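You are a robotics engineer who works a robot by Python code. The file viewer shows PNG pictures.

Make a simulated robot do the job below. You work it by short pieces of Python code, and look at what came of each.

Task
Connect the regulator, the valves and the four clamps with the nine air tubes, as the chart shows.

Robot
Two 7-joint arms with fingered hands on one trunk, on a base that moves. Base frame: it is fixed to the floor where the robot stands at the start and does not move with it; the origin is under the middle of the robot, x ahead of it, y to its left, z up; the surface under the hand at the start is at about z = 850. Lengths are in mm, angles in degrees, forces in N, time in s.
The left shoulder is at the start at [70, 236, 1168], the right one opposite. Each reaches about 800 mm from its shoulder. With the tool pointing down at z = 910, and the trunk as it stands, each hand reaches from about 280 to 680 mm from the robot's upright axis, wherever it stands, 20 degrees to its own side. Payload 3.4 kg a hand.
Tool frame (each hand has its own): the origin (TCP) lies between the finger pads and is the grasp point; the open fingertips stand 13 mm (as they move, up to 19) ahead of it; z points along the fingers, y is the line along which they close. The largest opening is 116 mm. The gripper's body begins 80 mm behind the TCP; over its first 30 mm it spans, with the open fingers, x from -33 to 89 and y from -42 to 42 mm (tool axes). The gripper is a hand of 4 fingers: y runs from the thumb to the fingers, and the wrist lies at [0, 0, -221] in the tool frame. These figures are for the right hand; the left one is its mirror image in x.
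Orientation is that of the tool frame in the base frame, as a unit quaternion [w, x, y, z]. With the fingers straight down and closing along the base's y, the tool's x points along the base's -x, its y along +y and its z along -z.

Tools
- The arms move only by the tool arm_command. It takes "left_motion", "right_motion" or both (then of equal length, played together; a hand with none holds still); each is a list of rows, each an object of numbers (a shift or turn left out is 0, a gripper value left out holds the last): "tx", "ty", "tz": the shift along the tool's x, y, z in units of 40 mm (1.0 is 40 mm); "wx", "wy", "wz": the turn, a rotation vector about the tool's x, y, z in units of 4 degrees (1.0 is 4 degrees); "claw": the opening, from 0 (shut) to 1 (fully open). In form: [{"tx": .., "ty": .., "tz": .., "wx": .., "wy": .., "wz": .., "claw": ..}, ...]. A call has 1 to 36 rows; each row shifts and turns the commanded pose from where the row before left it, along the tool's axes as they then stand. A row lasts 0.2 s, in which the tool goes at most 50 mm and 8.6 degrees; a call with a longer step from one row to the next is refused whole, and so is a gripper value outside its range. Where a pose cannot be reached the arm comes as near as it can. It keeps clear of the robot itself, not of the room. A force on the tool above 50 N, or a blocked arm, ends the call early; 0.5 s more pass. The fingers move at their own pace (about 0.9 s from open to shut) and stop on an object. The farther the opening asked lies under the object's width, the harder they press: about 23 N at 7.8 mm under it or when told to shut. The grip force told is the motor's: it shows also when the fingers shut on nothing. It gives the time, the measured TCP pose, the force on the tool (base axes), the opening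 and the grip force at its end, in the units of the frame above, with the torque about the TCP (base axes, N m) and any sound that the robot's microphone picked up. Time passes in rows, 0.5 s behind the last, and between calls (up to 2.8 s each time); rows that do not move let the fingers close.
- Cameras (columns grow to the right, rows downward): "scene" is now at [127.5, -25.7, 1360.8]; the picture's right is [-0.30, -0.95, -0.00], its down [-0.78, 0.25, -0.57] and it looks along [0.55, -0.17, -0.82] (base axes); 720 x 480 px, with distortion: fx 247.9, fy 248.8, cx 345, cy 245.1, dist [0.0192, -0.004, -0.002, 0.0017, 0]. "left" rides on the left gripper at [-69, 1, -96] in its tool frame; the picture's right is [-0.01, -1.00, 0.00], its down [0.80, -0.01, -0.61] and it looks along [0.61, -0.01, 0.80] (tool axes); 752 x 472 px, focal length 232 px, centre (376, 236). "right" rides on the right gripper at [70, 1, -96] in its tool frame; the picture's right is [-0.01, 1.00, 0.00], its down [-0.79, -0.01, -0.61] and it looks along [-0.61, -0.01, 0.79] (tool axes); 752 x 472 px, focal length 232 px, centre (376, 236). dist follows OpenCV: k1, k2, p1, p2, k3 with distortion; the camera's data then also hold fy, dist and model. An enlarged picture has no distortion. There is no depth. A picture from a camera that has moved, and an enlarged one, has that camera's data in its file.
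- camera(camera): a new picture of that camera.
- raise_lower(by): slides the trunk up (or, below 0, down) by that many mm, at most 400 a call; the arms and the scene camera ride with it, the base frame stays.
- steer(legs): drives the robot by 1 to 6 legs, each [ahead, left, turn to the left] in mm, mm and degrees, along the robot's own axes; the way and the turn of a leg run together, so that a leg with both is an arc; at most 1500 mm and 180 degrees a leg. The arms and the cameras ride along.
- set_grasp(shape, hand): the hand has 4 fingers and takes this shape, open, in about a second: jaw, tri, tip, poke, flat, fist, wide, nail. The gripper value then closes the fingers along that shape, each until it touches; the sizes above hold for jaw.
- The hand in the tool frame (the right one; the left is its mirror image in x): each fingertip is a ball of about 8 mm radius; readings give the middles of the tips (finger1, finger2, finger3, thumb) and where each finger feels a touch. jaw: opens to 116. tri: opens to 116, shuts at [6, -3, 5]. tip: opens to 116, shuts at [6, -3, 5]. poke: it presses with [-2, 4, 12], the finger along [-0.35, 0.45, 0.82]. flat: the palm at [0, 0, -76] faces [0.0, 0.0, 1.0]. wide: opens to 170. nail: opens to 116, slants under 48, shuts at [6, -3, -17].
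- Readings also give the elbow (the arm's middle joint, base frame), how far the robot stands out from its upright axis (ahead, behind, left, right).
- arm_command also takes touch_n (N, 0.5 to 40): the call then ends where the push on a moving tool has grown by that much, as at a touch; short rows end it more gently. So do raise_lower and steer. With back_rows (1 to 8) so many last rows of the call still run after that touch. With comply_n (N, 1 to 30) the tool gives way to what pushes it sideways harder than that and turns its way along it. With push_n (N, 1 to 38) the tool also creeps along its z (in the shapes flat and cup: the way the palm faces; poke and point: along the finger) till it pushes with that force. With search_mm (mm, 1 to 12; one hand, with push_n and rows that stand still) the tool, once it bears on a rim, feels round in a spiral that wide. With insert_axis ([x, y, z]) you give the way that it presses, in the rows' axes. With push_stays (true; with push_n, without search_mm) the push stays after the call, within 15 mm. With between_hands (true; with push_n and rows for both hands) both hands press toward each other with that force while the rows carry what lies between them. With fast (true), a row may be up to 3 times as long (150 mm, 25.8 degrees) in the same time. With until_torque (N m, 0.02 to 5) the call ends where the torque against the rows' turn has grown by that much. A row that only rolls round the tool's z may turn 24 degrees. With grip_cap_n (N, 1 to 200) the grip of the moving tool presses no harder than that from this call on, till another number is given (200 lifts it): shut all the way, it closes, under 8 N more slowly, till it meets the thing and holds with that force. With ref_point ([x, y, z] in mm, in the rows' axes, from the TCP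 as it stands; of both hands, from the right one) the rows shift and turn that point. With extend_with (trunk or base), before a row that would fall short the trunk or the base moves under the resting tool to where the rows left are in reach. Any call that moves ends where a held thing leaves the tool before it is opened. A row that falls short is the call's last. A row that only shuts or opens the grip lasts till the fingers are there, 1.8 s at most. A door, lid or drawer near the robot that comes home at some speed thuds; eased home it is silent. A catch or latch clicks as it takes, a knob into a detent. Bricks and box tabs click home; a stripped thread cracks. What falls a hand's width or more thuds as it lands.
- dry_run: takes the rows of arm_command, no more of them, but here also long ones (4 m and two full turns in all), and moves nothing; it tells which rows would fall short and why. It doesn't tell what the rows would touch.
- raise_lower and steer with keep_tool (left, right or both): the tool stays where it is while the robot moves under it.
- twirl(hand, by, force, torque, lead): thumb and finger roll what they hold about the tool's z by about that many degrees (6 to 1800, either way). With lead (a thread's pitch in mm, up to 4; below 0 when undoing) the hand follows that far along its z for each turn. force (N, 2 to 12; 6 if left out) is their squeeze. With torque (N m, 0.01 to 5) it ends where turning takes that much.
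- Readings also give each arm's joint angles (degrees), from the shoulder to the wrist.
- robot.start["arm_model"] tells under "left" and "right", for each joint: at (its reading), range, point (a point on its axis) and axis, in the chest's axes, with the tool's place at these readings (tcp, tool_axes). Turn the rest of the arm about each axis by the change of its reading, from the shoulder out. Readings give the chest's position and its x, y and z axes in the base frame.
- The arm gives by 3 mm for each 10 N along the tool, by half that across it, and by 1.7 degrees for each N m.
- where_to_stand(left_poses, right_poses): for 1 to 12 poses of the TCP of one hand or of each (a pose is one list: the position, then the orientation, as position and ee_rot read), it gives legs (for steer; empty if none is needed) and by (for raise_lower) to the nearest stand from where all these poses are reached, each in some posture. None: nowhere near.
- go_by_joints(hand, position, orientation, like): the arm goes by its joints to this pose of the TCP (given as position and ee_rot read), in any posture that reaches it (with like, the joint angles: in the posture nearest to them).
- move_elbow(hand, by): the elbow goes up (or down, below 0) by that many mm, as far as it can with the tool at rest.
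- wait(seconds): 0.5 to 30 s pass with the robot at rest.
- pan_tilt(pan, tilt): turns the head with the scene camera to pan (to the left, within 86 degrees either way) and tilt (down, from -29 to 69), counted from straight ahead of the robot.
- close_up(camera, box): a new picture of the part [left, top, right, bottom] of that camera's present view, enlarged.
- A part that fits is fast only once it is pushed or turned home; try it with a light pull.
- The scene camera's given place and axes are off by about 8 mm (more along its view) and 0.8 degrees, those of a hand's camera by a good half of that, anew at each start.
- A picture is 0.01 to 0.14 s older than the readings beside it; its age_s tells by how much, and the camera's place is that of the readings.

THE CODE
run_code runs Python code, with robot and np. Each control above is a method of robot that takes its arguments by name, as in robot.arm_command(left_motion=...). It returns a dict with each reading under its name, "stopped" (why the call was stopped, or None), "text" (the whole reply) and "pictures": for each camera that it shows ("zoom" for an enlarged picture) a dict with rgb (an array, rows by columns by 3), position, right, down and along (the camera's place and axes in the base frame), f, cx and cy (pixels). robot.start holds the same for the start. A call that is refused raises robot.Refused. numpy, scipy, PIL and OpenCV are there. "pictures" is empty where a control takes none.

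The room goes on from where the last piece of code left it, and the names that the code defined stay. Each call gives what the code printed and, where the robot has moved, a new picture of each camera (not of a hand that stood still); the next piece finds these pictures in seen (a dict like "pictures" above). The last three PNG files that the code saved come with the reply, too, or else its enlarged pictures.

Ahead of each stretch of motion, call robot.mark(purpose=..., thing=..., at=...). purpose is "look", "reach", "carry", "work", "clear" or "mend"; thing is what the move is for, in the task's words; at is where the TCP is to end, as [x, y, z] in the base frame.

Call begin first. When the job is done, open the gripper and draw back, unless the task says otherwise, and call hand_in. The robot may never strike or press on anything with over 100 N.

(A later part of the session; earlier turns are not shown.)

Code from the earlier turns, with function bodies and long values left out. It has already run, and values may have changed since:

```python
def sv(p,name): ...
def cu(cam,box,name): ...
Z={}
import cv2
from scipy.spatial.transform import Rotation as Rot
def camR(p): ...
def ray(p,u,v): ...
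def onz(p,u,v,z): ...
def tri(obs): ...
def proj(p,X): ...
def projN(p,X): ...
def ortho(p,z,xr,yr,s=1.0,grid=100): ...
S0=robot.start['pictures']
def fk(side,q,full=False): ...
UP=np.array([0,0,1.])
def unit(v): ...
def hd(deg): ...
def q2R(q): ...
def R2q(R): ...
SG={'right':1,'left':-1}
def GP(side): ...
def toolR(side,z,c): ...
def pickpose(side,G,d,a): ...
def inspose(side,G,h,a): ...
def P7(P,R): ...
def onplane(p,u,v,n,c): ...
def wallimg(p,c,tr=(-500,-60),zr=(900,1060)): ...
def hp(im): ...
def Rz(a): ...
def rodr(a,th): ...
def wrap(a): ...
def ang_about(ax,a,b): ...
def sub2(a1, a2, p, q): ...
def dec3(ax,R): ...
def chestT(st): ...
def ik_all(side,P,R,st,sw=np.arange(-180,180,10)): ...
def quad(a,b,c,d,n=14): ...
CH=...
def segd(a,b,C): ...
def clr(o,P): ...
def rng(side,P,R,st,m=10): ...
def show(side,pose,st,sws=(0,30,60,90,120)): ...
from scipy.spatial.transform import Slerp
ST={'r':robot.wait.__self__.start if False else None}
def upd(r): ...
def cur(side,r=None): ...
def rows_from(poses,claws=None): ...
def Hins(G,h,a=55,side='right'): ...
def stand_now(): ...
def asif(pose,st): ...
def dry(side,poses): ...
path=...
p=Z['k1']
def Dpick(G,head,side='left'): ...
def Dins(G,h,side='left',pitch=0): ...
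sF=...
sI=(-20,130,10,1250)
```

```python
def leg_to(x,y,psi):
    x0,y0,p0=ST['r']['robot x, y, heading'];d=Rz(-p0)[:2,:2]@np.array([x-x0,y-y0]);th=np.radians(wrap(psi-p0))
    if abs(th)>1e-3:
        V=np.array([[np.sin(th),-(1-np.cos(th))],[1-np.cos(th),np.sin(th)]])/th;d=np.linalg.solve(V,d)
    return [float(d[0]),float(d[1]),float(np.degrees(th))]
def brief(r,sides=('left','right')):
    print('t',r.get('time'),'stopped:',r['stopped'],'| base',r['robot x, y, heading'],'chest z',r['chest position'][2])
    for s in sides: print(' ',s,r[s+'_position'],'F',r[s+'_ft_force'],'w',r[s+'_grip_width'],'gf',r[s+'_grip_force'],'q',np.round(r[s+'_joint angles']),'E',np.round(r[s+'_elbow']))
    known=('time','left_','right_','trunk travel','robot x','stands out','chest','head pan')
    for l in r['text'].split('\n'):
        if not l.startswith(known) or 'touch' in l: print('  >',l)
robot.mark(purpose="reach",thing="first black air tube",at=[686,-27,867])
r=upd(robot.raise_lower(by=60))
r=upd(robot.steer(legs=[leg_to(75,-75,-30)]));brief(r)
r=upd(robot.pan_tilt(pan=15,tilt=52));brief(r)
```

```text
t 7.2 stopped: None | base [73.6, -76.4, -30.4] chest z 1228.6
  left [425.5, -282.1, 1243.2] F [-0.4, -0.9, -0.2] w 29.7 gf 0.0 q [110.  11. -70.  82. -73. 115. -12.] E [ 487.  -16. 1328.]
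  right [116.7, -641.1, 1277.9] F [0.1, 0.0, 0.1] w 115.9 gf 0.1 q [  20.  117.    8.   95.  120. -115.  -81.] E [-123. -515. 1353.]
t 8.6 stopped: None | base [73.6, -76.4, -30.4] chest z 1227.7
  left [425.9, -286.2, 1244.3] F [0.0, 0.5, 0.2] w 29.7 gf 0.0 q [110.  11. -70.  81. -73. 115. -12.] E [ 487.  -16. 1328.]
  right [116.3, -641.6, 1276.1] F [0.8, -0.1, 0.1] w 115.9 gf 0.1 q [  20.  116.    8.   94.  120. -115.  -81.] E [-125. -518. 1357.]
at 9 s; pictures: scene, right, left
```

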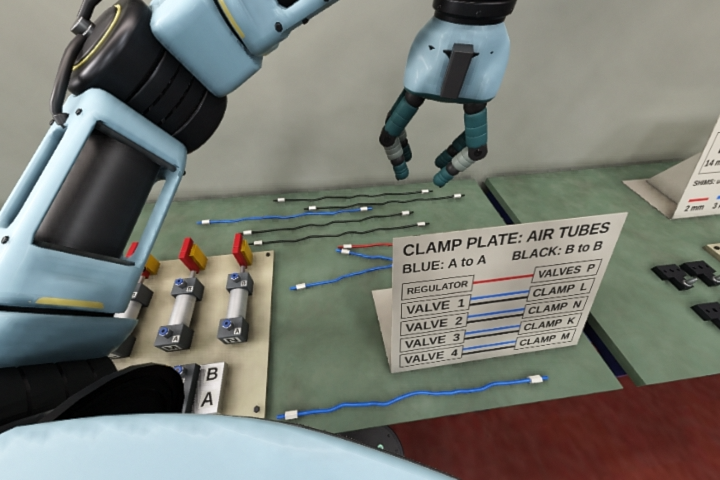

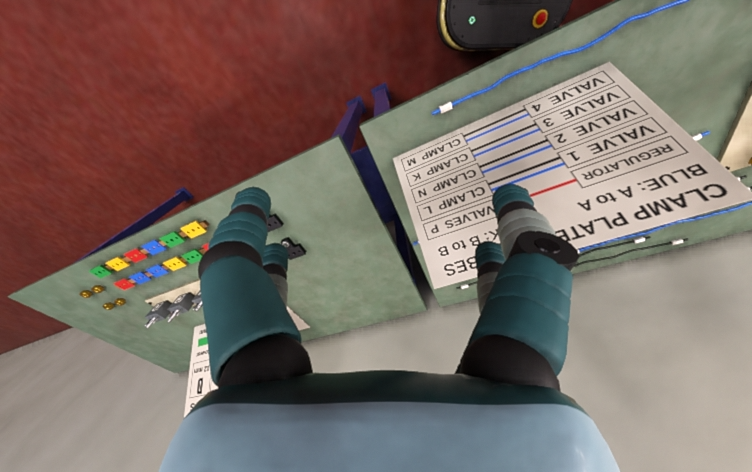

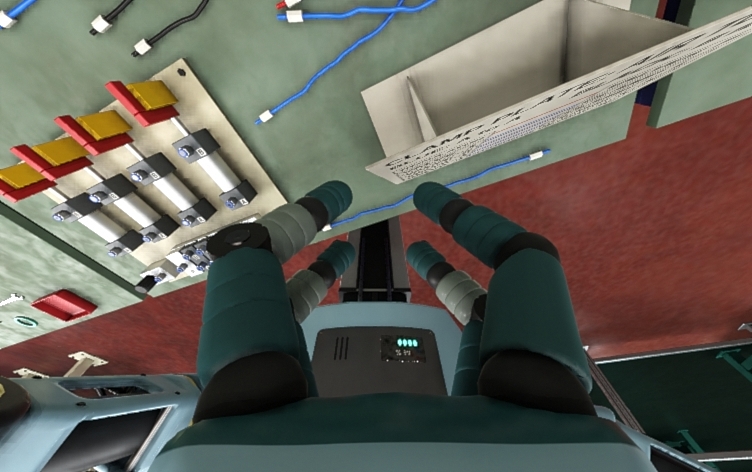

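```python
PORT={'R':[372,405,933],'P':[366,322,933],'1B':[385,270,933],'1A':[344,275,933],'2B':[379,226,933],'2A':[338,232,933],'3B':[373,183,932],'3A':[333,188,932],'4B':[367,139,932],'4A':[327,145,931],
'KA':[479,403,938],'KB':[589,390,938],'LA':[463,288,937],'LB':[574,274,936],'MA':[447,172,935],'MB':[558,157,934],'NA':[432,55,933],'NB':[542,39,933]}
PORT={k:np.array(v,float) for k,v in PORT.items()}
def ring(p,uv,rad):
    """centre of the non-blue disc inside a blue collet near uv"""
    im=p['rgb'].astype('f4');H,W,_=im.shape
    b=(im[...,2]-0.5*(im[...,0]+im[...,1]))/(im.sum(2)/3+25)
    m=(b>0.33).astype('u1')
    cs,hi=cv2.findContours(m,cv2.RETR_CCOMP,cv2.CHAIN_APPROX_NONE);best=None
    if hi is None: return None
    for c,h in zip(cs,hi[0]):
        if h[3]<0 or len(c)<18: continue
        (x,y),(a,bb),_=cv2.fitEllipse(c);ar=cv2.contourArea(c)
        if abs(ar/(np.pi*a*bb/4)-1)>0.06: continue
        d=np.hypot(x-uv[0],y-uv[1])
        if d<rad and (best is None or d<best[0]): best=(d,x,y,max(a,bb))
    return None if best is None else best[1:]
OBS=[]  # (cam, pic, name, u, v)
def light(p): return {k:v for k,v in p.items() if k!='rgb'}
def harvest(cam,p,names=None,tol=14):
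    n=[]
    for k in names or PORT:
        X=PORT[k];uv=proj(p,X);dep=(X-p['position'])@p['along']
        if dep<30 or not(0<uv[0]<p['rgb'].shape[1] and 0<uv[1]<p['rgb'].shape[0]): continue
        g=ring(p,uv,tol*p['f']/dep)
        if g and 5<g[2]*dep/p['f']<16: OBS.append((cam,light(p),k,g[0],g[1]));n.append(k)
    return n
def zoom_at(cam,X,full,half=60):
    uv=proj(full,X);H,W,_=full['rgb'].shape;hw=half;hh=half*H/W
    l=np.clip(uv[0]-hw,0,W-2*hw);t=np.clip(uv[1]-hh,0,H-2*hh)
    return robot.close_up(camera=cam,box=[int(l),int(t),int(l+2*hw),int(t+2*hh)])['pictures']['zoom']
for k in ('s1','s3','s4'): print(k,harvest('scene',Z[k]))
for k in ('l1','l2'): print(k,harvest('left',Z[k]))
for k in ('r1','r3'): print(k,harvest('right',Z[k]))
def survey(cam,names=None):
    full=robot.camera(camera=cam)['pictures'][cam];done=set();H,W,_=full['rgb'].shape
    for k in names or PORT:
        if k in done: continue
        if (PORT[k]-full['position'])@full['along']<30: continue
        uv=proj(full,PORT[k])
        if not(5<uv[0]<W-5 and 5<uv[1]<H-5): continue
        z=zoom_at(cam,PORT[k],full);done|=set(harvest(cam,z,[n for n in (names or PORT) if n not in done]))
    return sorted(done)
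print(survey('scene'));print(survey('left'))
fs=robot.camera(camera='scene')['pictures']['scene'];fl=robot.camera(camera='left')['pictures']['left']
Z['k1s']=zoom_at('scene',[689,-4,860],fs,45);sv(Z['k1s'],'a.png')
Z['k1l']=zoom_at('left',[689,-4,860],fl,70);sv(Z['k1l'],'b.png')
```

```text
s1 ['P', '1B', '1A', '2B', '2A', '3B', '3A', '4B', '4A', 'LA']
s3 ['R', 'P', '1B', '1A', '2B', '2A', '3B', '3A', 'KA', 'KB', 'LA', 'LB', 'MA']
s4 ['MA', 'MB', 'NA', 'NB']
l1 ['P', '1B', '1A', '2B', '2A', '3B', '3A', '4B', '4A', 'MA', 'NA']
l2 ['R', 'P', '1B', '1A', '2B', '2A', '3B', '3A', '4B', 'LA', 'MA']
r1 ['NA']
r3 ['NA', 'NB']
['MA', 'MB', 'NA', 'NB']
['1A', '1B', '2B', 'MA', 'MB', 'NA', 'NB', 'P', 'R']
at 9 s; pictures: a.png, b.png
```

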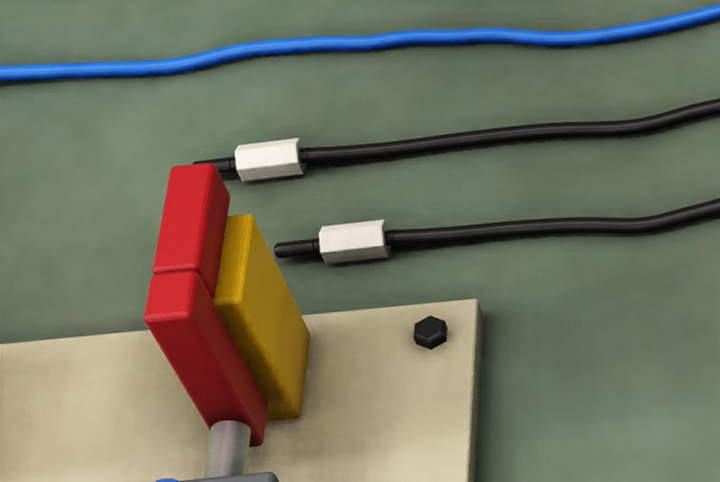

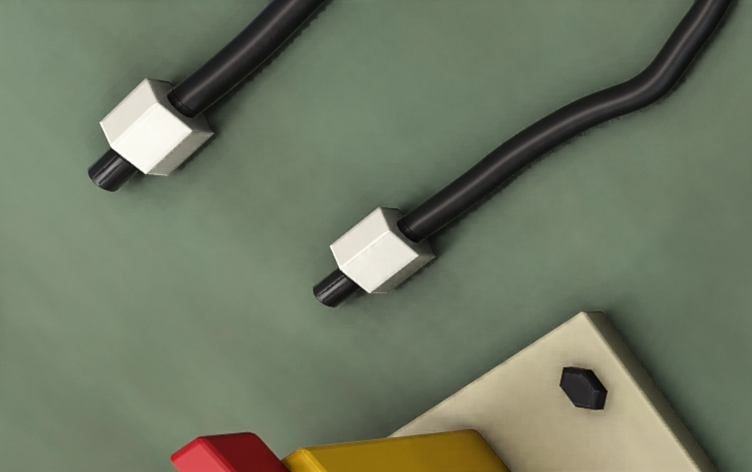

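```python
from scipy.optimize import least_squares
CAL={c:np.zeros(6) for c in ('scene','left','right')}
def fix(cam,p,cal=None):
    c=CAL[cam] if cal is None else cal;R=camR(p);R2=R@Rot.from_rotvec(np.radians(c[3:])).as_matrix()
    q=dict(p);q.update(position=np.array(p['position'])+R@c[:3],right=R2[:,0],down=R2[:,1],along=R2[:,2]);return q
EXTRA={}
def vkey(cam,p): return (cam,)+tuple(np.round(p['position']/1.0).astype(int))+tuple(np.round(np.array(p['along'])*100).astype(int))
def BA(verbose=True):
    names=list(PORT)+list(EXTRA);X0=np.array([{**PORT,**EXTRA}[n] for n in names]);cams=list(CAL)
    keys=sorted({vkey(o[0],o[1]) for o in OBS});ki=np.array([keys.index(vkey(o[0],o[1])) for o in OBS])
    ci=np.array([cams.index(o[0]) for o in OBS]);ni=np.array([names.index(o[2]) for o in OBS])
    Rs=np.array([camR(o[1]) for o in OBS]);Ps=np.array([o[1]['position'] for o in OBS])
    xy=[]
    for o in OBS:
        d=camR(o[1]).T@ray(o[1],o[3],o[4])[1];xy.append(d[:2]/d[2])
    xy=np.array(xy);sig=np.array([[4,4,6,.5,.5,.5],[2.5,2.5,3.5,.3,.3,.3],[2.5,2.5,3.5,.3,.3,.3]])
    vi=[names.index(n) for n in PORT if n[0] in '1234P'];ki2=[names.index(n) for n in PORT if n[0] in 'KLMN'];N=len(names)
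    def parts(x): return x[:18].reshape(3,6),x[18:18+3*N].reshape(-1,3),x[18+3*N:].reshape(-1,6)
    def err(x):
        C,X,V=parts(x);c=C[ci]+V[ki];l=np.einsum('nji,nj->ni',Rs,X[ni]-Ps)-c[:,:3];l=Rot.from_rotvec(np.radians(c[:,3:])).inv().apply(l)
        return (l[:,:2]/l[:,2:]-xy)*l[:,2:]
    def f(x):
        C,X,V=parts(x)
        return np.r_[err(x).ravel()/0.2,(C/sig).ravel(),(V/np.array([.4,.4,.4,.06,.06,.06])).ravel(),(X-X0).ravel()/30,(X[vi,2]-X[vi,2].mean())/0.1,(X[ki2,2]-X[ki2,2].mean())/0.1]
    x=np.r_[np.array([CAL[c] for c in cams]).ravel(),X0.ravel(),np.zeros(6*len(keys))]
    s=least_squares(f,x,loss='soft_l1',f_scale=2.0);C,X,V=parts(s.x)
    for c,v in zip(cams,C): CAL[c]=v
    for n,v in zip(names,X): (PORT if n in PORT else EXTRA)[n]=v
    e=np.linalg.norm(err(s.x),axis=1)
    if verbose:
        print('rms',e.mean().round(2),'max',e.max().round(2),'n',len(e),'views',len(keys),'view shift max',np.abs(V).max(0));print({c:CAL[c] for c in CAL})
        print({n:PORT[n].round(1).tolist() for n in PORT})
BA()
a,b=fix('scene',Z['k1s']),fix('left',Z['k1l'])
print('tip',tri([(a,276,250),(b,324,296)]))
print('rear',tri([(a,388,238),(b,408,228)]))
print('plate corner',tri([(a,476,299),(b,584,312)]),'bolt',tri([(a,429,330),(b,580,386)]))
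print('yellow far right bottom',onz(a,310,337,862),'top',tri([(a,250,214),(b,298,448)]))
print('k2 rear',tri([(a,303,156),(b,178,100)]))
```

```text
rms 0.05 max 0.13 n 65 views 6 view shift max [0.09 0.11 0.08 0.03 0.01 0.04]
{'scene': array([-2.86,  1.5 , -0.53, -0.21,  0.3 , -0.73]), 'left': array([ 0.21, -0.43, -0.48, -0.14,  0.3 , -0.01]), 'right': array([-2.  , -0.46, -4.37,  0.22, -0.09,  0.11])}
{'R': [368.4, 411.1, 926.4], 'P': [362.2, 326.4, 926.3], '1B': [382.2, 273.4, 926.3], '1A': [340.8, 279.0, 926.3], '2B': [376.3, 229.0, 926.3], '2A': [334.9, 234.5, 926.3], '3B': [370.4, 184.5, 926.3], '3A': [329.0, 190.0, 926.3], '4B': [364.5, 140.1, 926.3], '4A': [323.1, 145.6, 926.3], 'KA': [477.1, 411.8, 929.5], 'KB': [587.8, 397.3, 929.5], 'LA': [461.2, 293.1, 929.5], 'LB': [572.0, 278.6, 929.5], 'MA': [445.4, 174.5, 929.5], 'MB': [556.1, 160.1, 929.5], 'NA': [429.6, 56.0, 929.4], 'NB': [540.2, 41.5, 929.5]}
tip (array([688.56,  25.86, 855.72]), [0.42, 0.42])
rear (array([684.7 , -13.04, 855.52]), [0.0, 0.0])
plate corner (array([645.16, -42.21, 859.9 ]), [0.32, 0.32]) bolt (array([633.36, -25.77, 863.05]), [0.22, 0.22])
yellow far right bottom [641.68  14.35 862.  ] top (array([643.3 ,  14.82, 928.04]), [0.25, 0.25])
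k2 rear (array([733.3 ,  15.54, 854.88]), [0.33, 0.33])
at 9 s; pictures: none, as the robot has not moved
```

```python
def plan_joint(side,pose,like,st=None,sws=np.arange(-30,131,5),verbose=True):
    st=st or stand_now();sol=ik_all(side,*pose,st,sws);o=min(sol,key=lambda o:np.abs(o[1]-like).sum());q1=o[1];q0=np.array(ST['r'][side+'_joint angles']);c,Rc=chestT(st)
    P0=cur(side)[0]
    for s in np.linspace(0,1,9):
        P,R,pt,_=fk(side,q0+s*(q1-q0),True);P=c+Rc@P;pt=c+pt@Rc.T
        if verbose: print(round(s,2),P.round(),'W',pt[5].round(),'E',pt[3].round(),'off',round(segd(P0,pose[0],P[None])),'clr',round(clr((0,0,pt[3],pt[5],pt[1]),P)),round(segd(P,P+1e-3,CH)))
    return q1
pre=Dpick([685.3,-6.5,1000],84.3)
q1=plan_joint('left',pre,np.array([55,45,-45,85,68,-105,45]));print(q1)
```

```text
0.0 [ 424. -281. 1246.] W [ 424. -281. 1467.] E [ 484.  -16. 1329.] off 5 clr 167 131
0.12 [ 364. -342. 1274.] W [ 476. -261. 1446.] E [ 503.    5. 1299.] off 89 clr 176 165
0.25 [ 366. -383. 1367.] W [ 525. -237. 1420.] E [ 516.   28. 1269.] off 167 clr 225 255
0.38 [ 465. -394. 1454.] W [ 568. -209. 1388.] E [ 524.   54. 1240.] off 239 clr 250 345
0.5 [ 624. -370. 1462.] W [ 605. -177. 1354.] E [ 526.   81. 1213.] off 306 clr 256 410
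0.62 [ 769. -311. 1370.] W [ 635. -142. 1319.] E [ 524.  110. 1190.] off 347 clr 267 437
0.75 [ 830. -226. 1218.] W [ 658. -105. 1285.] E [ 517.  140. 1171.] off 291 clr 257 427
0.88 [ 789. -128. 1076.] W [ 674.  -65. 1254.] E [ 506.  170. 1157.] off 159 clr 243 400
1.0 [ 683.  -26. 1005.] W [ 683.  -25. 1227.] E [ 493.  199. 1149.] off 0 clr 235 362
[  56.     55.66  -43.81   90.6    70.96 -106.51   49.28]
at 9 s; pictures: none, as the robot has not moved
```

```python
def gbj(side,pose,q):
    return upd(robot.go_by_joints(hand=side,position=[float(v) for v in pose[0]],orientation=R2q(pose[1]),like=[float(v) for v in q]))
try:
    r=gbj('left',pre,q1);brief(r)
except robot.Refused as e: print('refused',e)
```

```text
t 13.2 stopped: None | base [73.6, -76.4, -30.4] chest z 1228.1
  left [684.4, -24.6, 1005.2] F [0.0, -0.1, -0.6] w 29.7 gf 0.0 q [  58.   57.  -47.   91.   73. -105.   50.] E [ 494.  204. 1156.]
  right [117.8, -641.4, 1276.8] F [-0.5, 0.4, 0.9] w 115.9 gf 0.0 q [  20.  117.    8.   94.  120. -115.  -82.] E [-121. -515. 1358.]
at 13 s; pictures: scene, left
```

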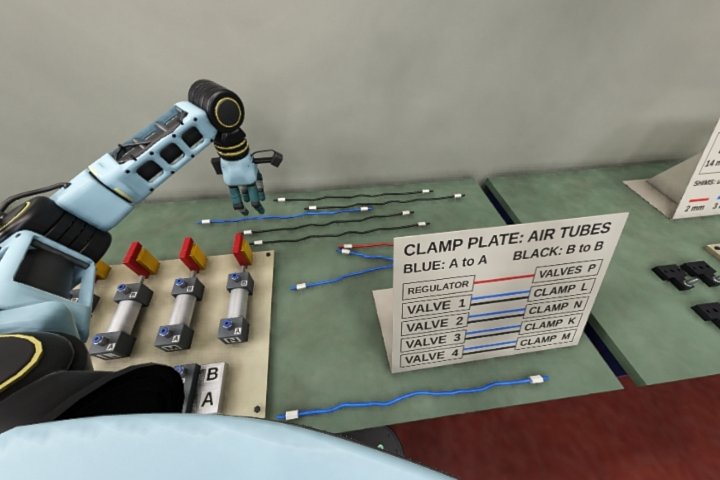

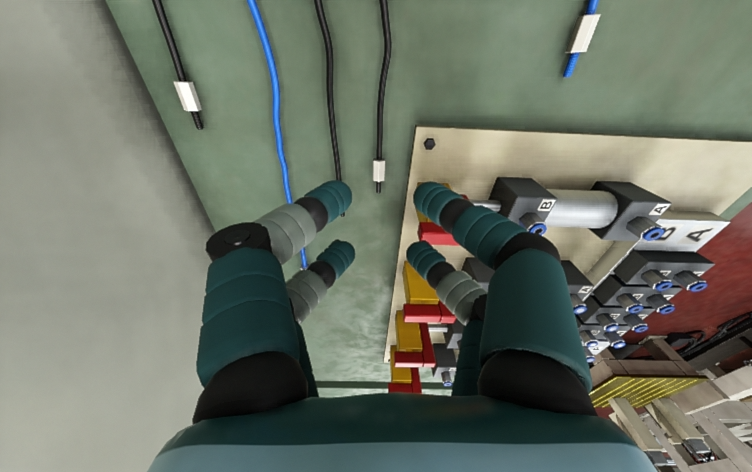

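```python
Z['hand']=cu("scene",[150,70,330,230],'a.png')
fl=robot.camera(camera='left')['pictures']['left']
Z['k1l2']=zoom_at('left',[686,0,855],fl,62);sv(Z['k1l2'],'b.png')
print(survey('left'),survey('scene'))
BA()
Z['wall']=cu("left",[0,0,300,200],'c.png')
```

```text
['1A', '1B', '2A', '2B', '3A', '3B', '4A', '4B', 'MA', 'NA'] ['LA', 'LB', 'MA', 'MB', 'NA', 'NB']
rms 0.05 max 0.12 n 81 views 8 view shift max [0.16 0.11 0.11 0.03 0.03 0.04]
{'scene': array([-5.35,  2.24, -1.39, -0.22,  0.28, -0.9 ]), 'left': array([-3.31, -1.55, -0.64, -0.28,  0.48, -0.15]), 'right': array([-1.09, -0.64, -3.77,  0.21,  0.01,  0.05])}
{'R': [366.8, 414.5, 925.2], 'P': [360.9, 329.8, 925.1], '1B': [381.2, 276.8, 925.1], '1A': [339.6, 282.2, 925.1], '2B': [375.4, 232.3, 925.1], '2A': [333.8, 237.7, 925.1], '3B': [369.6, 187.7, 925.1], '3A': [328.0, 193.1, 925.1], '4B': [363.8, 143.2, 925.1], '4A': [322.2, 148.6, 925.1], 'KA': [475.7, 415.6, 928.1], 'KB': [586.6, 401.3, 928.1], 'LA': [460.2, 296.8, 928.1], 'LB': [571.2, 282.5, 928.1], 'MA': [444.8, 177.9, 928.1], 'MB': [555.8, 163.7, 928.1], 'NA': [429.4, 59.1, 928.1], 'NB': [540.3, 44.8, 928.1]}
at 13 s; pictures: a.png, b.png, c.png
```

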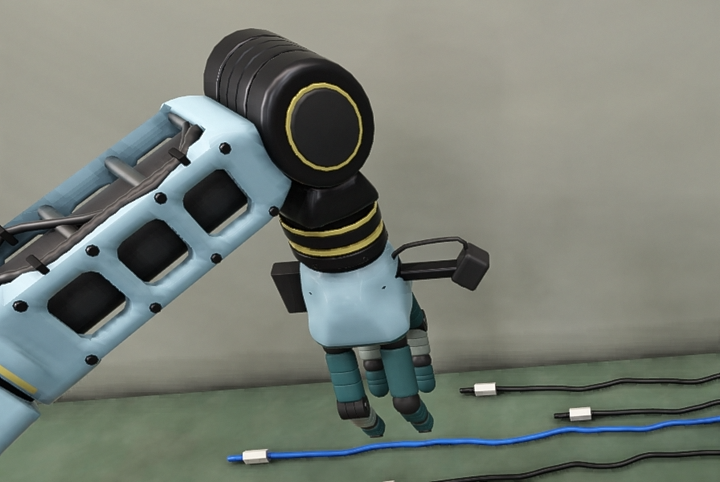

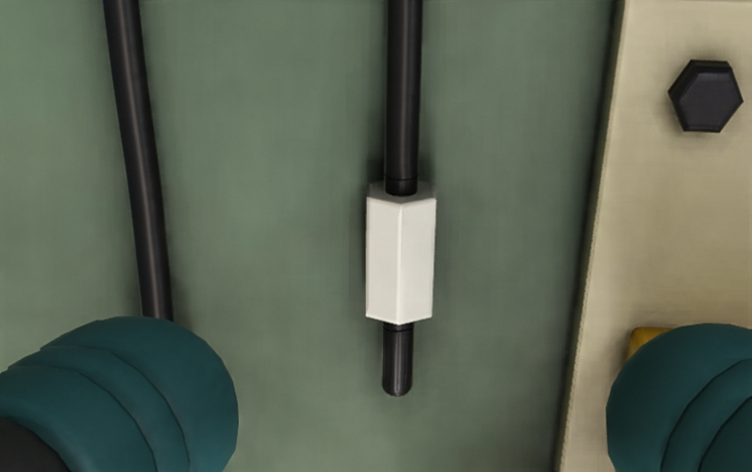

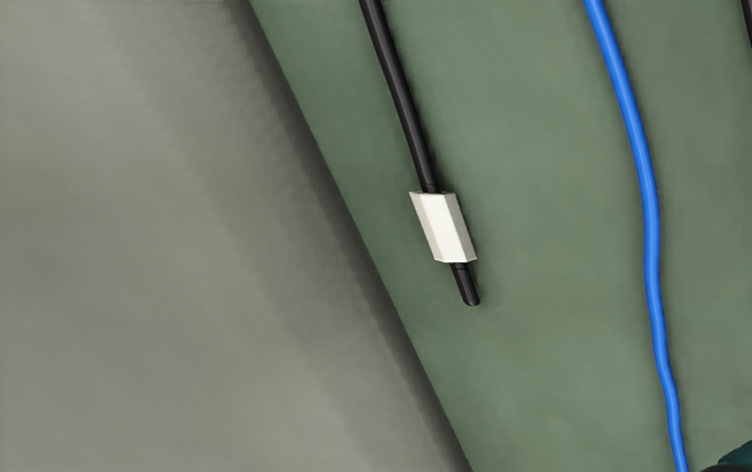

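```python
a,b,c=fix('scene',Z['k1s']),fix('left',Z['k1l']),fix('left',Z['k1l2'])
print('tip',tri([(a,276,250),(b,324,296),(c,397,386)]))
print('rear',tri([(a,388,238),(b,408,228),(c,401,186)]))
print('plate corner',tri([(a,476,299),(b,584,312)]),'bolt',tri([(a,429,330),(b,580,386),(c,707,97)]))
print('ridge rear',tri([(b,391,230),(c,401,203)]),'ridge front',tri([(b,340,268),(c,398,324)]))
for z in (861,):print(onz(c,401,203,z),onz(c,398,324,z),onz(c,367,198,z-3.5),onz(c,436,198,z-3.5))
w=fix('left',Z['wall']);print('edge',onz(w,249,0,848),onz(w,472,471,848),'k4',onz(w,430,188,854),onz(w,472,303,854))
h=fix('scene',Z['hand']);P,R=cur('left')
for nm,(u,v) in dict(box1=(271,265),box2=(288,313),cam=(489,258),cam2=(474,291),palm=(322,345)).items(): print(nm,R.T@(onplane(h,u,v,R[:,1],R[:,1]@P)-P))
from scipy.interpolate import PchipInterpolator
from scipy.spatial.transform import RotationSpline
def path(poses,v=42,w=7.5,n=None,ease=True):
    """smooth path through poses -> list of poses, one a row"""
    Ps=np.array([p[0] for p in poses]);Rs=Rot.from_matrix(np.array([p[1] for p in poses]))
    cost=np.array([max(np.linalg.norm(Ps[i+1]-Ps[i])/v,np.degrees((Rs[i].inv()*Rs[i+1]).magnitude())/w,0.05) for i in range(len(poses)-1)])
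    t=np.r_[0,np.cumsum(cost)];ts=np.linspace(0,t[-1],600)
    if len(poses)>2: Pd=PchipInterpolator(t,Ps)(ts)
    else: Pd=Ps[0]+(Ps[1]-Ps[0])*(ts/t[-1])[:,None]
    Rd=Slerp(t,Rs)(np.clip(ts,0,t[-1]))
    c=np.maximum(np.linalg.norm(np.diff(Pd,axis=0),axis=1)/v,np.degrees((Rd[:-1].inv()*Rd[1:]).magnitude())/w)+1e-9;s=np.r_[0,np.cumsum(c)]
    N=n or max(1,int(np.ceil(s[-1]+(1 if ease and s[-1]>1.5 else 0))))
    wt=np.ones(N)
    if ease and N>2: wt[0]=0.55;wt[-1]=0.45
    tt=np.clip(np.interp(np.r_[0,np.cumsum(wt)]/wt.sum()*s[-1],s,ts),0,t[-1])
    Pq=np.array([np.interp(tt,ts,Pd[:,k]) for k in range(3)]).T;Rq=Slerp(t,Rs)(tt).as_matrix()
    return [(Pq[i],Rq[i]) for i in range(N+1)]
def move(left=None,right=None,lclaw=None,rclaw=None,v=42,w=7.5,hold=0,dryonly=False,check=True,**kw):
    way={s:[cur(s)]+list(x) for s,x in (('left',left),('right',right)) if x is not None}
    N=max(len(path(x,v,w))-1 for x in way.values());mot={}
    for s,x in way.items():
        cl=lclaw if s=='left' else rclaw
        rows=rows_from(path(x,v,w,n=N),None if cl is None else [cl/116.]+[None]*(N-1))+[{"tz":0.0}]*hold;mot[s+'_motion']=rows
    if dryonly or check:
        d=robot.dry_run(**{k:m[:36] for k,m in mot.items()})
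        if dryonly or 'every row is in reach' not in d['text']:
            print(N,'rows;',d['text'])
            if not dryonly: raise RuntimeError('short')
            return
    n=len(rows);k=int(np.ceil(n/36));step=int(np.ceil(n/k))
    for i in range(0,n,step):
        r=upd(robot.arm_command(**{kk:m[i:i+step] for kk,m in mot.items()},**kw))
        if r['stopped']: break
    return r
def perr(side,pose):
    P,R=cur(side);print('  err',side,(P-pose[0]).round(1),np.degrees(Rot.from_matrix(R@pose[1].T).as_rotvec()).round(1))
```

```text
tip (array([687.35,  28.76, 855.77]), [0.46, 0.72, 0.53])
rear (array([683.64,  -9.95, 855.62]), [0.27, 0.84, 0.65])
plate corner (array([645.46, -38.77, 858.35]), [0.07, 0.07]) bolt (array([632.54, -22.79, 863.11]), [0.26, 0.78, 0.57])
ridge rear (array([683.51,  -9.59, 862.83]), [0.47, 0.47]) ridge front (array([685.71,  12.03, 863.66]), [0.51, 0.51])
[683.27  -8.51 861.  ] [685.53  13.74 861.  ] [689.17  -8.63 857.5 ] [677.15  -7.59 857.5 ]
edge [ 882.73 -146.93  848.  ] [905.21  24.27 848.  ] k4 [850.31 -93.66 854.  ] [856.58 -54.18 854.  ]
box1 [  49.74    0.   -123.85]
box2 [ 53.06   0.   -86.23]
cam [ -90.72    0.   -117.41]
cam2 [-75.77   0.   -92.35]
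palm [ 40.21   0.   -56.94]
at 13 s; pictures: none, as the robot has not moved
```

```python
tgt=Dpick([684.1,-3.4,868],84.3)
r=move(left=[tgt],lclaw=26,v=30);brief(r,['left']);perr('left',tgt);print(r['left_fingertips'])
fl=r['pictures']['left'];z=cu('left',[296,160,456,320],'a.png');Z['t']=z
```

```text
t 14.8 stopped: None | base [73.6, -76.4, -30.4] chest z 1228.1
  left [682.4, -25.2, 872.1] F [0.6, 0.0, 0.3] w 25.4 gf 0.0 q [ 46.  55. -51.  85.  66. -88.  47.] E [ 476.  202. 1119.]
  > left joints allow a turn about the tool's z of: [220.0, -180.0]
  err left [ 0.2 -2.9 -0.9] [-0.1  0.3 -0.1]
[[-19.2, 21.3, 5.2], [18.7, 21.1, 4.9], [19.1, -20.9, 5.2], [-18.8, -20.2, 5.4]]
Traceback (most recent call last):
  File "code26", line 4, in <module>
    fl=r['pictures']['left'];z=cu('left',[296,160,456,320],'a.png');Z['t']=z
       ~~~~~~~~~~~~~^^^^^^^^
KeyError: 'left'
at 15 s; pictures: scene, left
```

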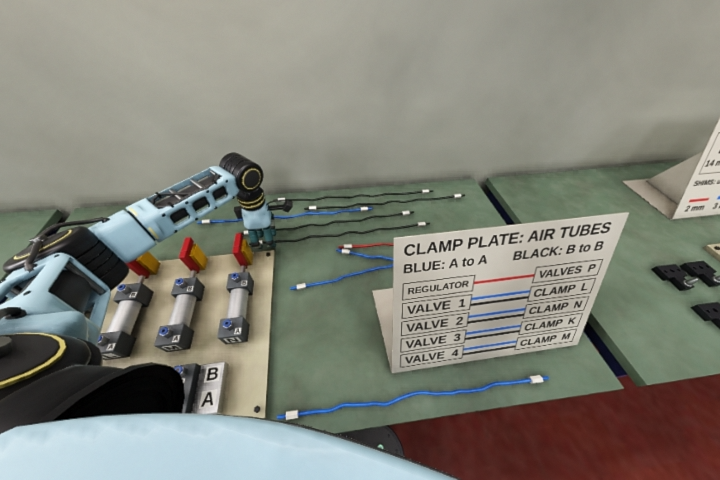

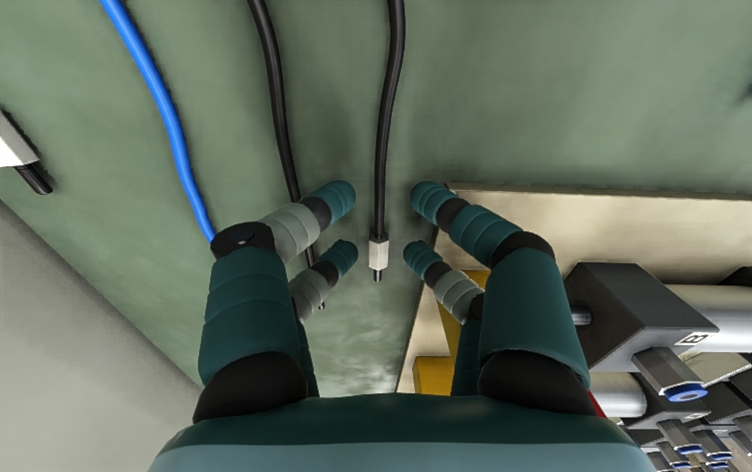

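```python
Z['t']=cu('left',[296,160,456,320],'a.png')
print(light(Z['t']))
CAMT={}
for s in ('left','right'):
    p=S0[s];P=np.array(robot.start[s+'_position']);R=q2R(robot.start[s+'_ee_rot']);CAMT[s]=(R.T@(p['position']-P),R.T@camR(p));print(CAMT[s])
def tool_of(side,p):
    R=camR(p)@CAMT[side][1].T;return p['position']-R@CAMT[side][0],R
print(tool_of('left',Z['t'])[0],cur('left')[0])
print(tool_of('left',Z['k1l2'])[0])
d=robot.dry_run(left_motion=[{"tz":0}]);print(d['text'])
```

```text
{'position': array([675.5, -92.4, 968.4]), 'right': array([-1.  ,  0.09,  0.  ]), 'down': array([0.08, 0.79, 0.61]), 'along': array([ 0.05,  0.6 , -0.8 ]), 'f': 683.8, 'cx': 376.0, 'cy': 224.2, 'age_s': 0.04}
(array([-69.81,   0.79, -95.34]), array([[-0.01,  0.8 ,  0.61],
       [-1.  , -0.01, -0.01],
       [ 0.  , -0.61,  0.8 ]]))
(array([ 70.09,  -0.5 , -95.16]), array([[-0.01, -0.79, -0.61],
       [ 1.  , -0.01, -0.  ],
       [-0.  , -0.61,  0.79]]))
[681.27 -22.9  873.  ] [682.4 -25.2 872.1]
[ 683.34  -23.77 1005.29]
every row is in reach
left fingertips at the last pose, as now bent (base frame): [[700.0, -45.0, 868.0], [704.0, -7.0, 868.0], [662.0, -3.0, 868.0], [658.0, -41.0, 868.0]]
at 15 s; pictures: scene, a.png
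```

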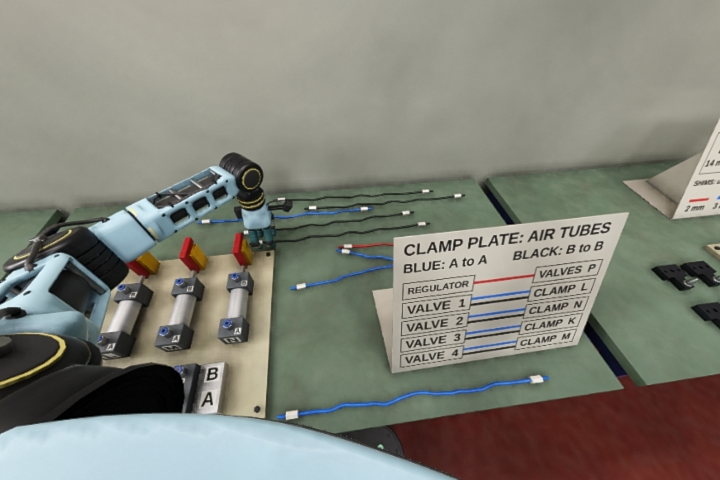

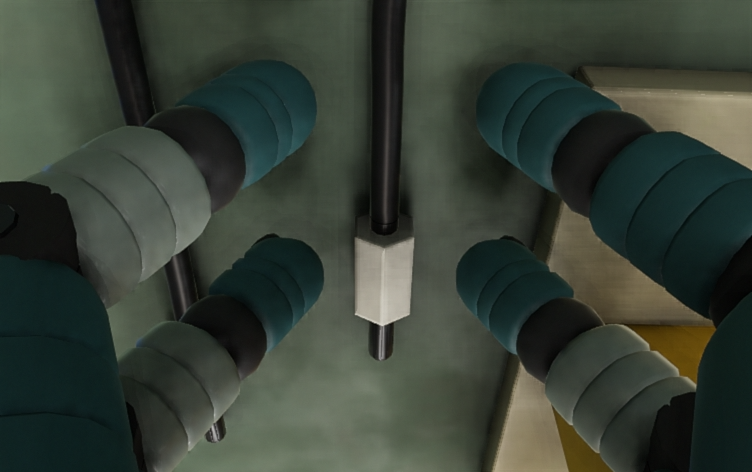

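```python
r=robot.camera(camera='left');print(r['text'],[k for k in r]);print(repr(r['pictures']['left']['position']),r['pictures']['left']['along'].tolist())
for s,sg in (('left',-1),('right',1)):
    CAMT[s]=(np.array([-69.3,0.9,-95.8]) if s=='left' else np.array([70,0.6,-95.7]),CAMT[s][1])
def sync():
    for s in ('left','right'):
        P,R=tool_of(s,robot.camera(camera=s)['pictures'][s]);ST['r']=dict(ST['r']);ST['r'][s+'_position']=P;ST['r'][s+'_ee_rot']=R2q(R)
sync();print(cur('left'))
t=fix('left',Z['t']);P,R=cur('left')
for X in ([19,20.7,5],[19,-20.7,5],[-19,20.7,5],[-19,-20.7,5]): print(X,proj(t,P+R@np.array(X)))
print('rear ridge',onz(t,385,247,862.4),'front',onz(t,383,325,862.4),'tip',onz(t,381,350,855.5))
print(tri([(t,385,247),(fix('left',Z['k1l2']),401,203),(fix('left',Z['k1l']),391,230)]))
```

```text
taken ['stopped', 'text', 'taken', 'pictures']
array([675.5, -92.4, 968.4]) [0.0515, 0.6036, -0.7956]
(array([681.11, -23.4 , 872.54]), array([[ 0.1 ,  0.99, -0.01],
       [ 0.99, -0.1 , -0.  ],
       [-0.  , -0.01, -1.  ]]))
[19, 20.7, 5] [281.77 273.94]
[19, -20.7, 5] [492.31 276.01]
[-19, 20.7, 5] [266.12  98.81]
[-19, -20.7, 5] [520.51 102.22]
rear ridge [683.12  -7.42 862.4 ] front [685.24  14.67 862.4 ] tip [686.82  30.32 855.5 ]
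(array([683.11, -10.24, 864.84]), [0.63, 0.33, 0.93])
at 15 s; pictures: none, as the robot has not moved
```

```python
tgt=Dpick([684.0,-3.0,854],84.3)
r=move(left=[tgt],v=3,touch_n=2.5);brief(r,['left']);print(r['text'].split('right_position')[0])
sync();print(cur('left'))
Z['t2']=cu('left',[296,160,456,320],'a.png')
```

```text
t 16.5 stopped: stopped in row 6 (left hand): the force on the tool changed by as much as was asked; the commanded pose now lies on the row's line, as far along as the tool got | base [73.6, -76.4, -30.4] chest z 1228.0
  left [680.3, -23.2, 864.9] F [0.3, -0.2, 1.1] w 25.6 gf 0.1 q [ 44.  55. -51.  86.  66. -86.  48.] E [ 475.  204. 1116.]
  > left_touch: [-, -, [19.9, -22.5, 14.2], [-16.2, -23.0, 13.7]]
  > left joints allow a turn about the tool's z of: [220.0, -130.0]
  > stopped in row 6 (left hand): the force on the tool changed by as much as was asked; the commanded pose now lies on the row's line, as far along as the tool got
time: 16.5
left_position: [680.3, -23.2, 864.9]
left_ee_rot: [0.003, 0.739, 0.674, 0.001]
left_ft_force: [0.3, -0.2, 1.1]
left_torque: [0.02, 0.01, 0.05]
left_grip_width: 25.6
left_grip_force: 0.1
left_shape: tip
left_fingertips: [[-19.2, 21.3, 5.2], [18.7, 21.1, 4.9], [19.1, -20.9, 5.2], [-18.8, -20.2, 5.4]]
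left_touch: [-, -, [19.9, -22.5, 14.2], [-16.2, -23.0, 13.7]]
left_joint angles: [44.3, 55.0, -51.4, 85.6, 65.9, -86.5, 47.7]
left_elbow: [474.8, 203.8, 1116.4]

(array([681.71, -21.53, 863.94]), array([[ 0.09,  1.  ,  0.01],
       [ 1.  , -0.09, -0.  ],
       [-0.  ,  0.01, -1.  ]]))
at 16 s; pictures: scene, left, a.png
```

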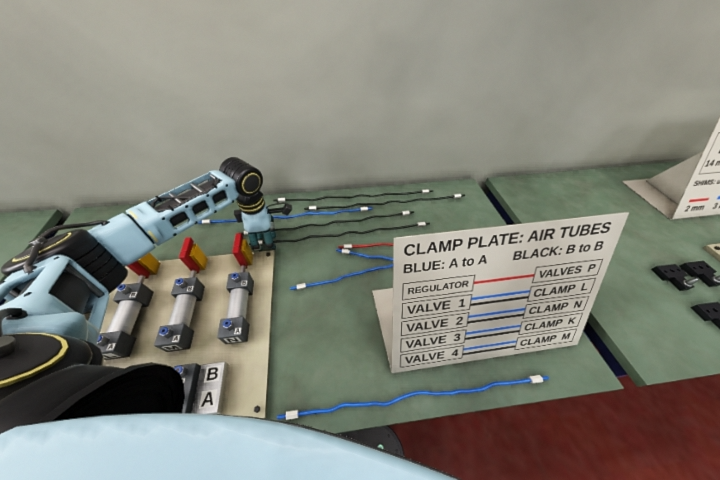

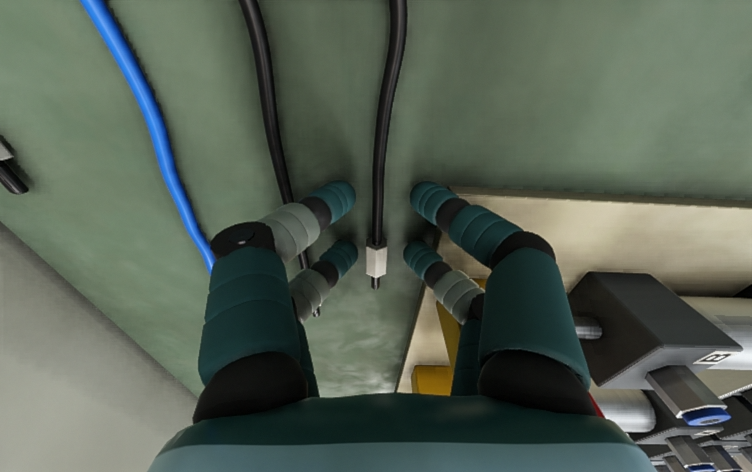

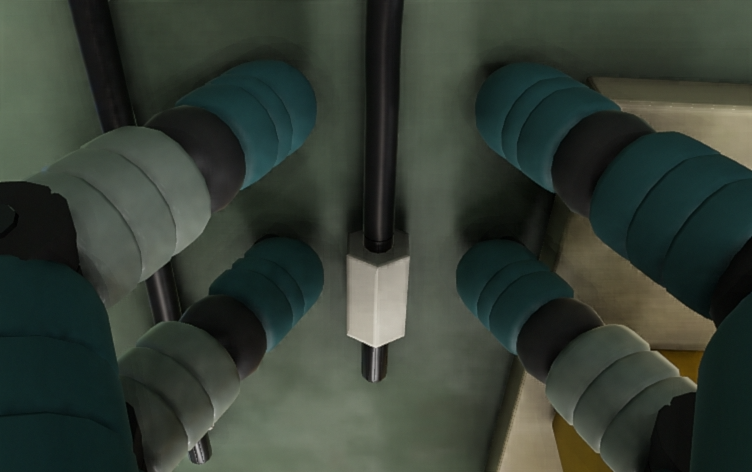

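```python
r=upd(robot.arm_command(left_motion=[{"ty":2.3/40,"tz":-0.3/40},{"claw":0.0},{"tz":0}]));print(r['text'].split('right_position')[0])
Z['t3']=cu('left',[296,160,456,320],'a.png')
print(tool_of('left',Z['t3']))
print(light(robot.camera(camera='right')['pictures']['right']))
```

```text
time: 18.5
left_position: [683.5, -23.1, 866.5]
left_ee_rot: [0.003, 0.739, 0.674, 0.001]
left_ft_force: [-0.9, 1.2, 2.9]
left_mean force: [-0.14, 0.39, 1.76]
left_torque: [0.03, -0.03, -0.02]
left_grip_width: 0.2
left_grip_force: 7.3
left_shape: tip
left_fingertips: [[-19.8, 6.9, 5.7], [18.4, 9.0, 2.7], [18.7, -9.9, 2.5], [-19.3, -4.8, 5.9]]
left_touch: [-, [18.4, 4.9, 6.0], [18.5, -4.6, 5.8], -]
left_joint angles: [44.7, 54.7, -51.3, 84.9, 65.8, -86.7, 47.3]
left_elbow: [474.2, 204.1, 1114.2]

(array([682.69, -21.92, 865.  ]), array([[ 0.09,  1.  ,  0.  ],
       [ 1.  , -0.09, -0.  ],
       [-0.  ,  0.  , -1.  ]]))
{'position': array([  57.7, -607.6, 1372.7]), 'right': array([0.51, 0.86, 0.  ]), 'down': array([ 0.68, -0.41,  0.61]), 'along': array([ 0.52, -0.31, -0.8 ]), 'f': 231.8, 'cx': 376.0, 'cy': 236.0, 'age_s': 0.042}
at 18 s; pictures: scene, left, a.png
```

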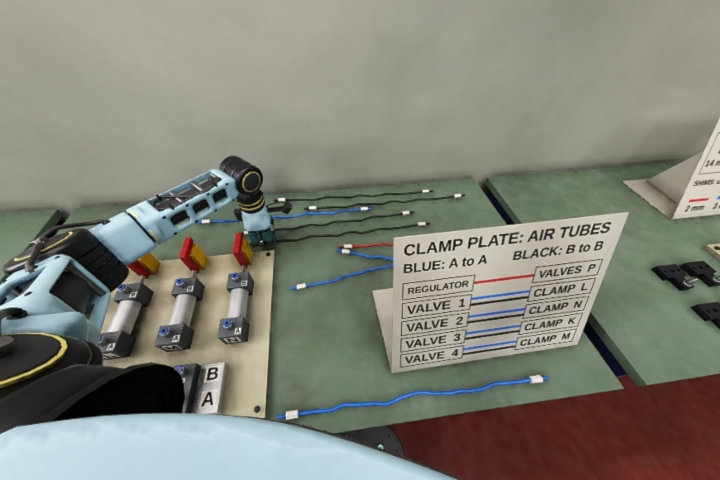

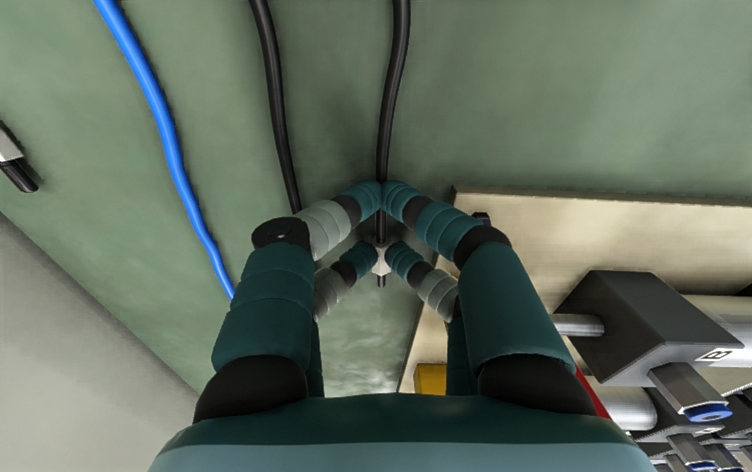

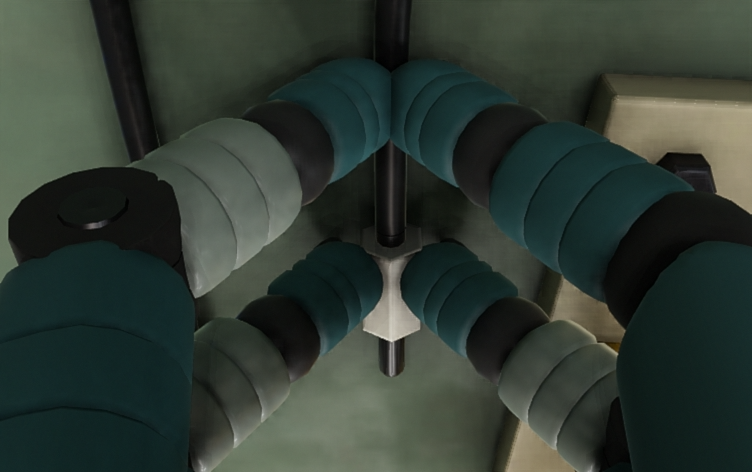

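```python
fs=robot.camera(camera='scene')['pictures']['scene']
Z['t4']=zoom_at('scene',[684,-20,870],fs,30);sv(Z['t4'],'a.png')
Z['t5']=cu('left',[341,225,421,300],'b.png')
P,R=tool_of('left',Z['t5']);t=fix('left',Z['t5']);print(light(Z['t5']))
for X in ([18.5,9.4,2.6],[18.5,-9.4,2.6]): print(X,proj(t,P+R@np.array(X)))
```

```text
{'position': array([676.8, -90.7, 961. ]), 'right': array([-1.  ,  0.08, -0.  ]), 'down': array([0.06, 0.79, 0.6 ]), 'along': array([ 0.05,  0.6 , -0.8 ]), 'f': 1458.7, 'cx': 344.5, 'cy': 69.2, 'age_s': 0.019}
[18.5, 9.4, 2.6] [265.38 190.12]
[18.5, -9.4, 2.6] [472.73 192.12]
at 18 s; pictures: a.png, b.png
```

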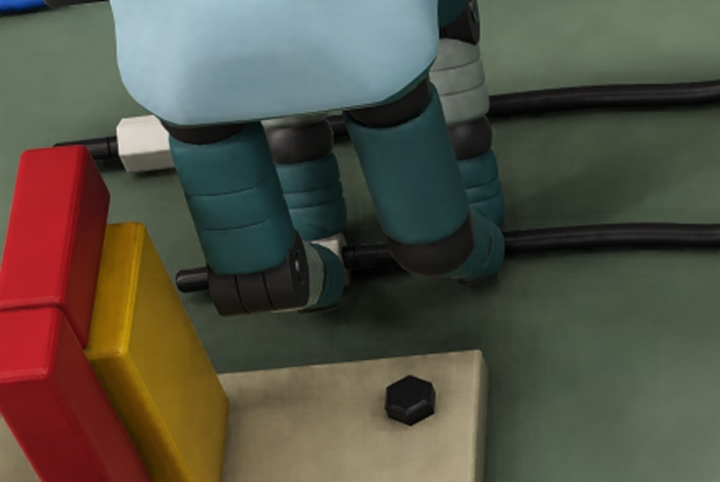

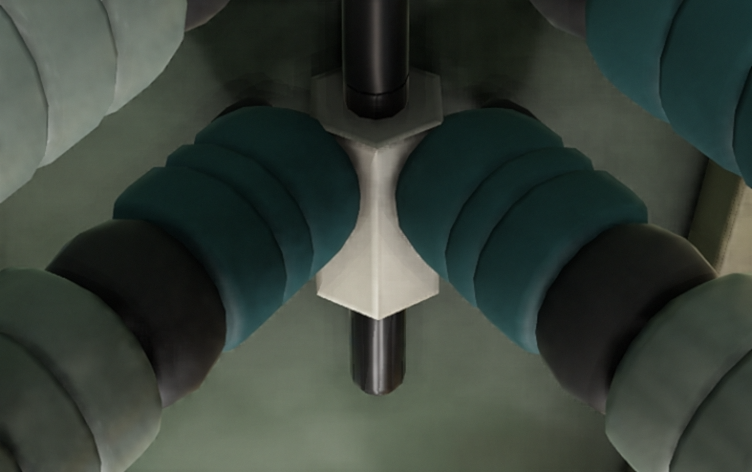

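```python
robot.mark(purpose="mend",thing="first black air tube",at=[682,-30,905])
r=upd(robot.arm_command(left_motion=[{"claw":24/116},{"tz":-0.5,"tx":-0.1},{"tz":-0.5,"tx":-0.1}]))
r=upd(robot.set_grasp(shape="nail",hand="left"))
r=upd(robot.arm_command(left_motion=[{"claw":23/116}]));print(r['text'].split('right_position')[0])
fs=robot.camera(camera='scene')['pictures']['scene']
Z['t4']=zoom_at('scene',[684,-20,910],fs,45);sv(Z['t4'],'a.png')
Z['t5']=cu('left',[226,130,526,330],'b.png')
```

```text
time: 23.1
left_position: [682.5, -30.3, 902.4]
left_ee_rot: [0.003, 0.739, 0.673, 0.0]
left_ft_force: [0.5, -0.5, 0.2]
left_mean force: [-0.02, -0.02, 0.16]
left_torque: [0.01, 0.0, -0.02]
left_grip_width: 22.2
left_grip_force: 0.0
left_shape: nail
left_fingertips: [[-19.2, 19.9, -17.0], [19.0, 20.4, -17.9], [19.3, -20.5, -17.2], [-19.1, -19.2, -17.3]]
left_joint angles: [47.6, 55.2, -49.7, 87.9, 67.2, -91.9, 49.0]
left_elbow: [479.0, 203.2, 1121.8]
at 23 s; pictures: scene, left, a.png, b.png
```

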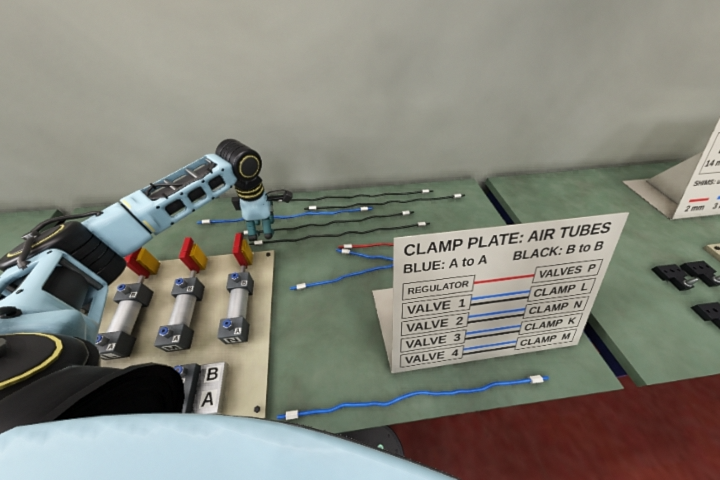

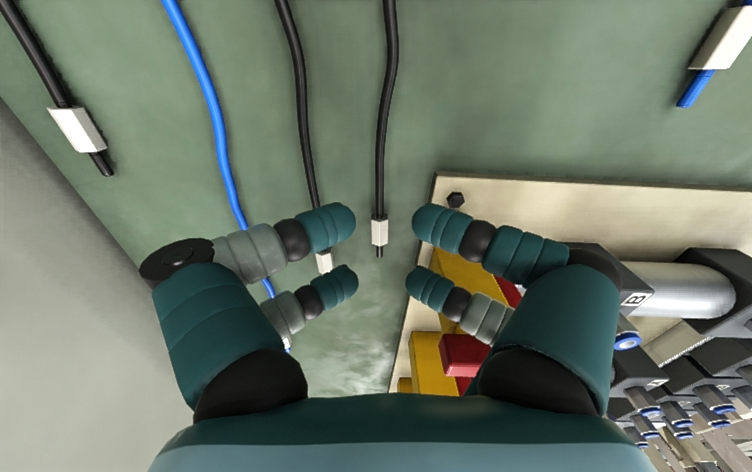

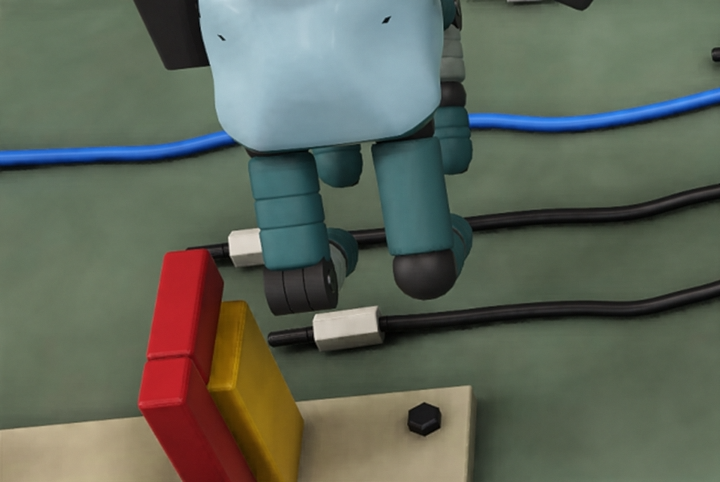

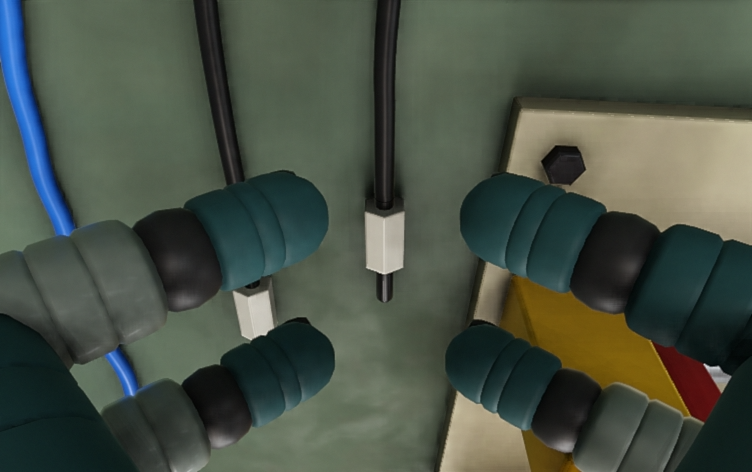

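```python
t=fix('left',Z['t5']);print('rear ridge',onz(t,385,213,862.6),'front',onz(t,385,274,862.6))
def GP(side): return np.array([-19.*SG[side],0,-17.3])
sync();print(cur('left')[0])
robot.mark(purpose="reach",thing="first black air tube",at=[682,-22,842])
tgt=Dpick([684.0,-2.8,864],85.5)
r=move(left=[tgt],v=20);sync();perr('left',tgt)
r=upd(robot.arm_command(left_motion=[{"tz":0}]*3,push_n=3));print(r['text'].split('right_position')[0]);brief(r,[])
Z['t5']=cu('left',[296,180,456,320],'b.png');print(tool_of('left',Z['t5'])[0])
```

```text
rear ridge [682.44  -9.61 862.6 ] front [683.98  13.88 862.6 ]
[681.11 -28.71 902.57]
  err left [ 2.2 -0.5  1.7] [-0.   0.1 -0.3]
time: 25.4
left_position: [681.4, -23.2, 845.4]
left_ee_rot: [0.0, 0.736, 0.677, 0.0]
left_ft_force: [0.4, -0.2, -0.3]
left_mean force: [0.31, 0.26, 0.12]
left_torque: [0.05, 0.02, 0.02]
left_grip_width: 22.9
left_grip_force: 0.1
left_shape: nail
left_fingertips: [[-19.2, 18.2, -17.1], [19.0, 20.4, -17.9], [19.3, -19.7, -18.0], [-18.9, -20.2, -16.8]]
left_joint angles: [43.2, 52.8, -51.3, 82.2, 64.3, -85.0, 46.8]
left_elbow: [474.1, 196.6, 1106.7]

t 25.4 stopped: None | base [73.6, -76.4, -30.4] chest z 1228.1
  > left joints allow a turn about the tool's z of: [220.0, -130.0]
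[683.04 -23.74 845.84]
at 25 s; pictures: scene, left, b.png
```

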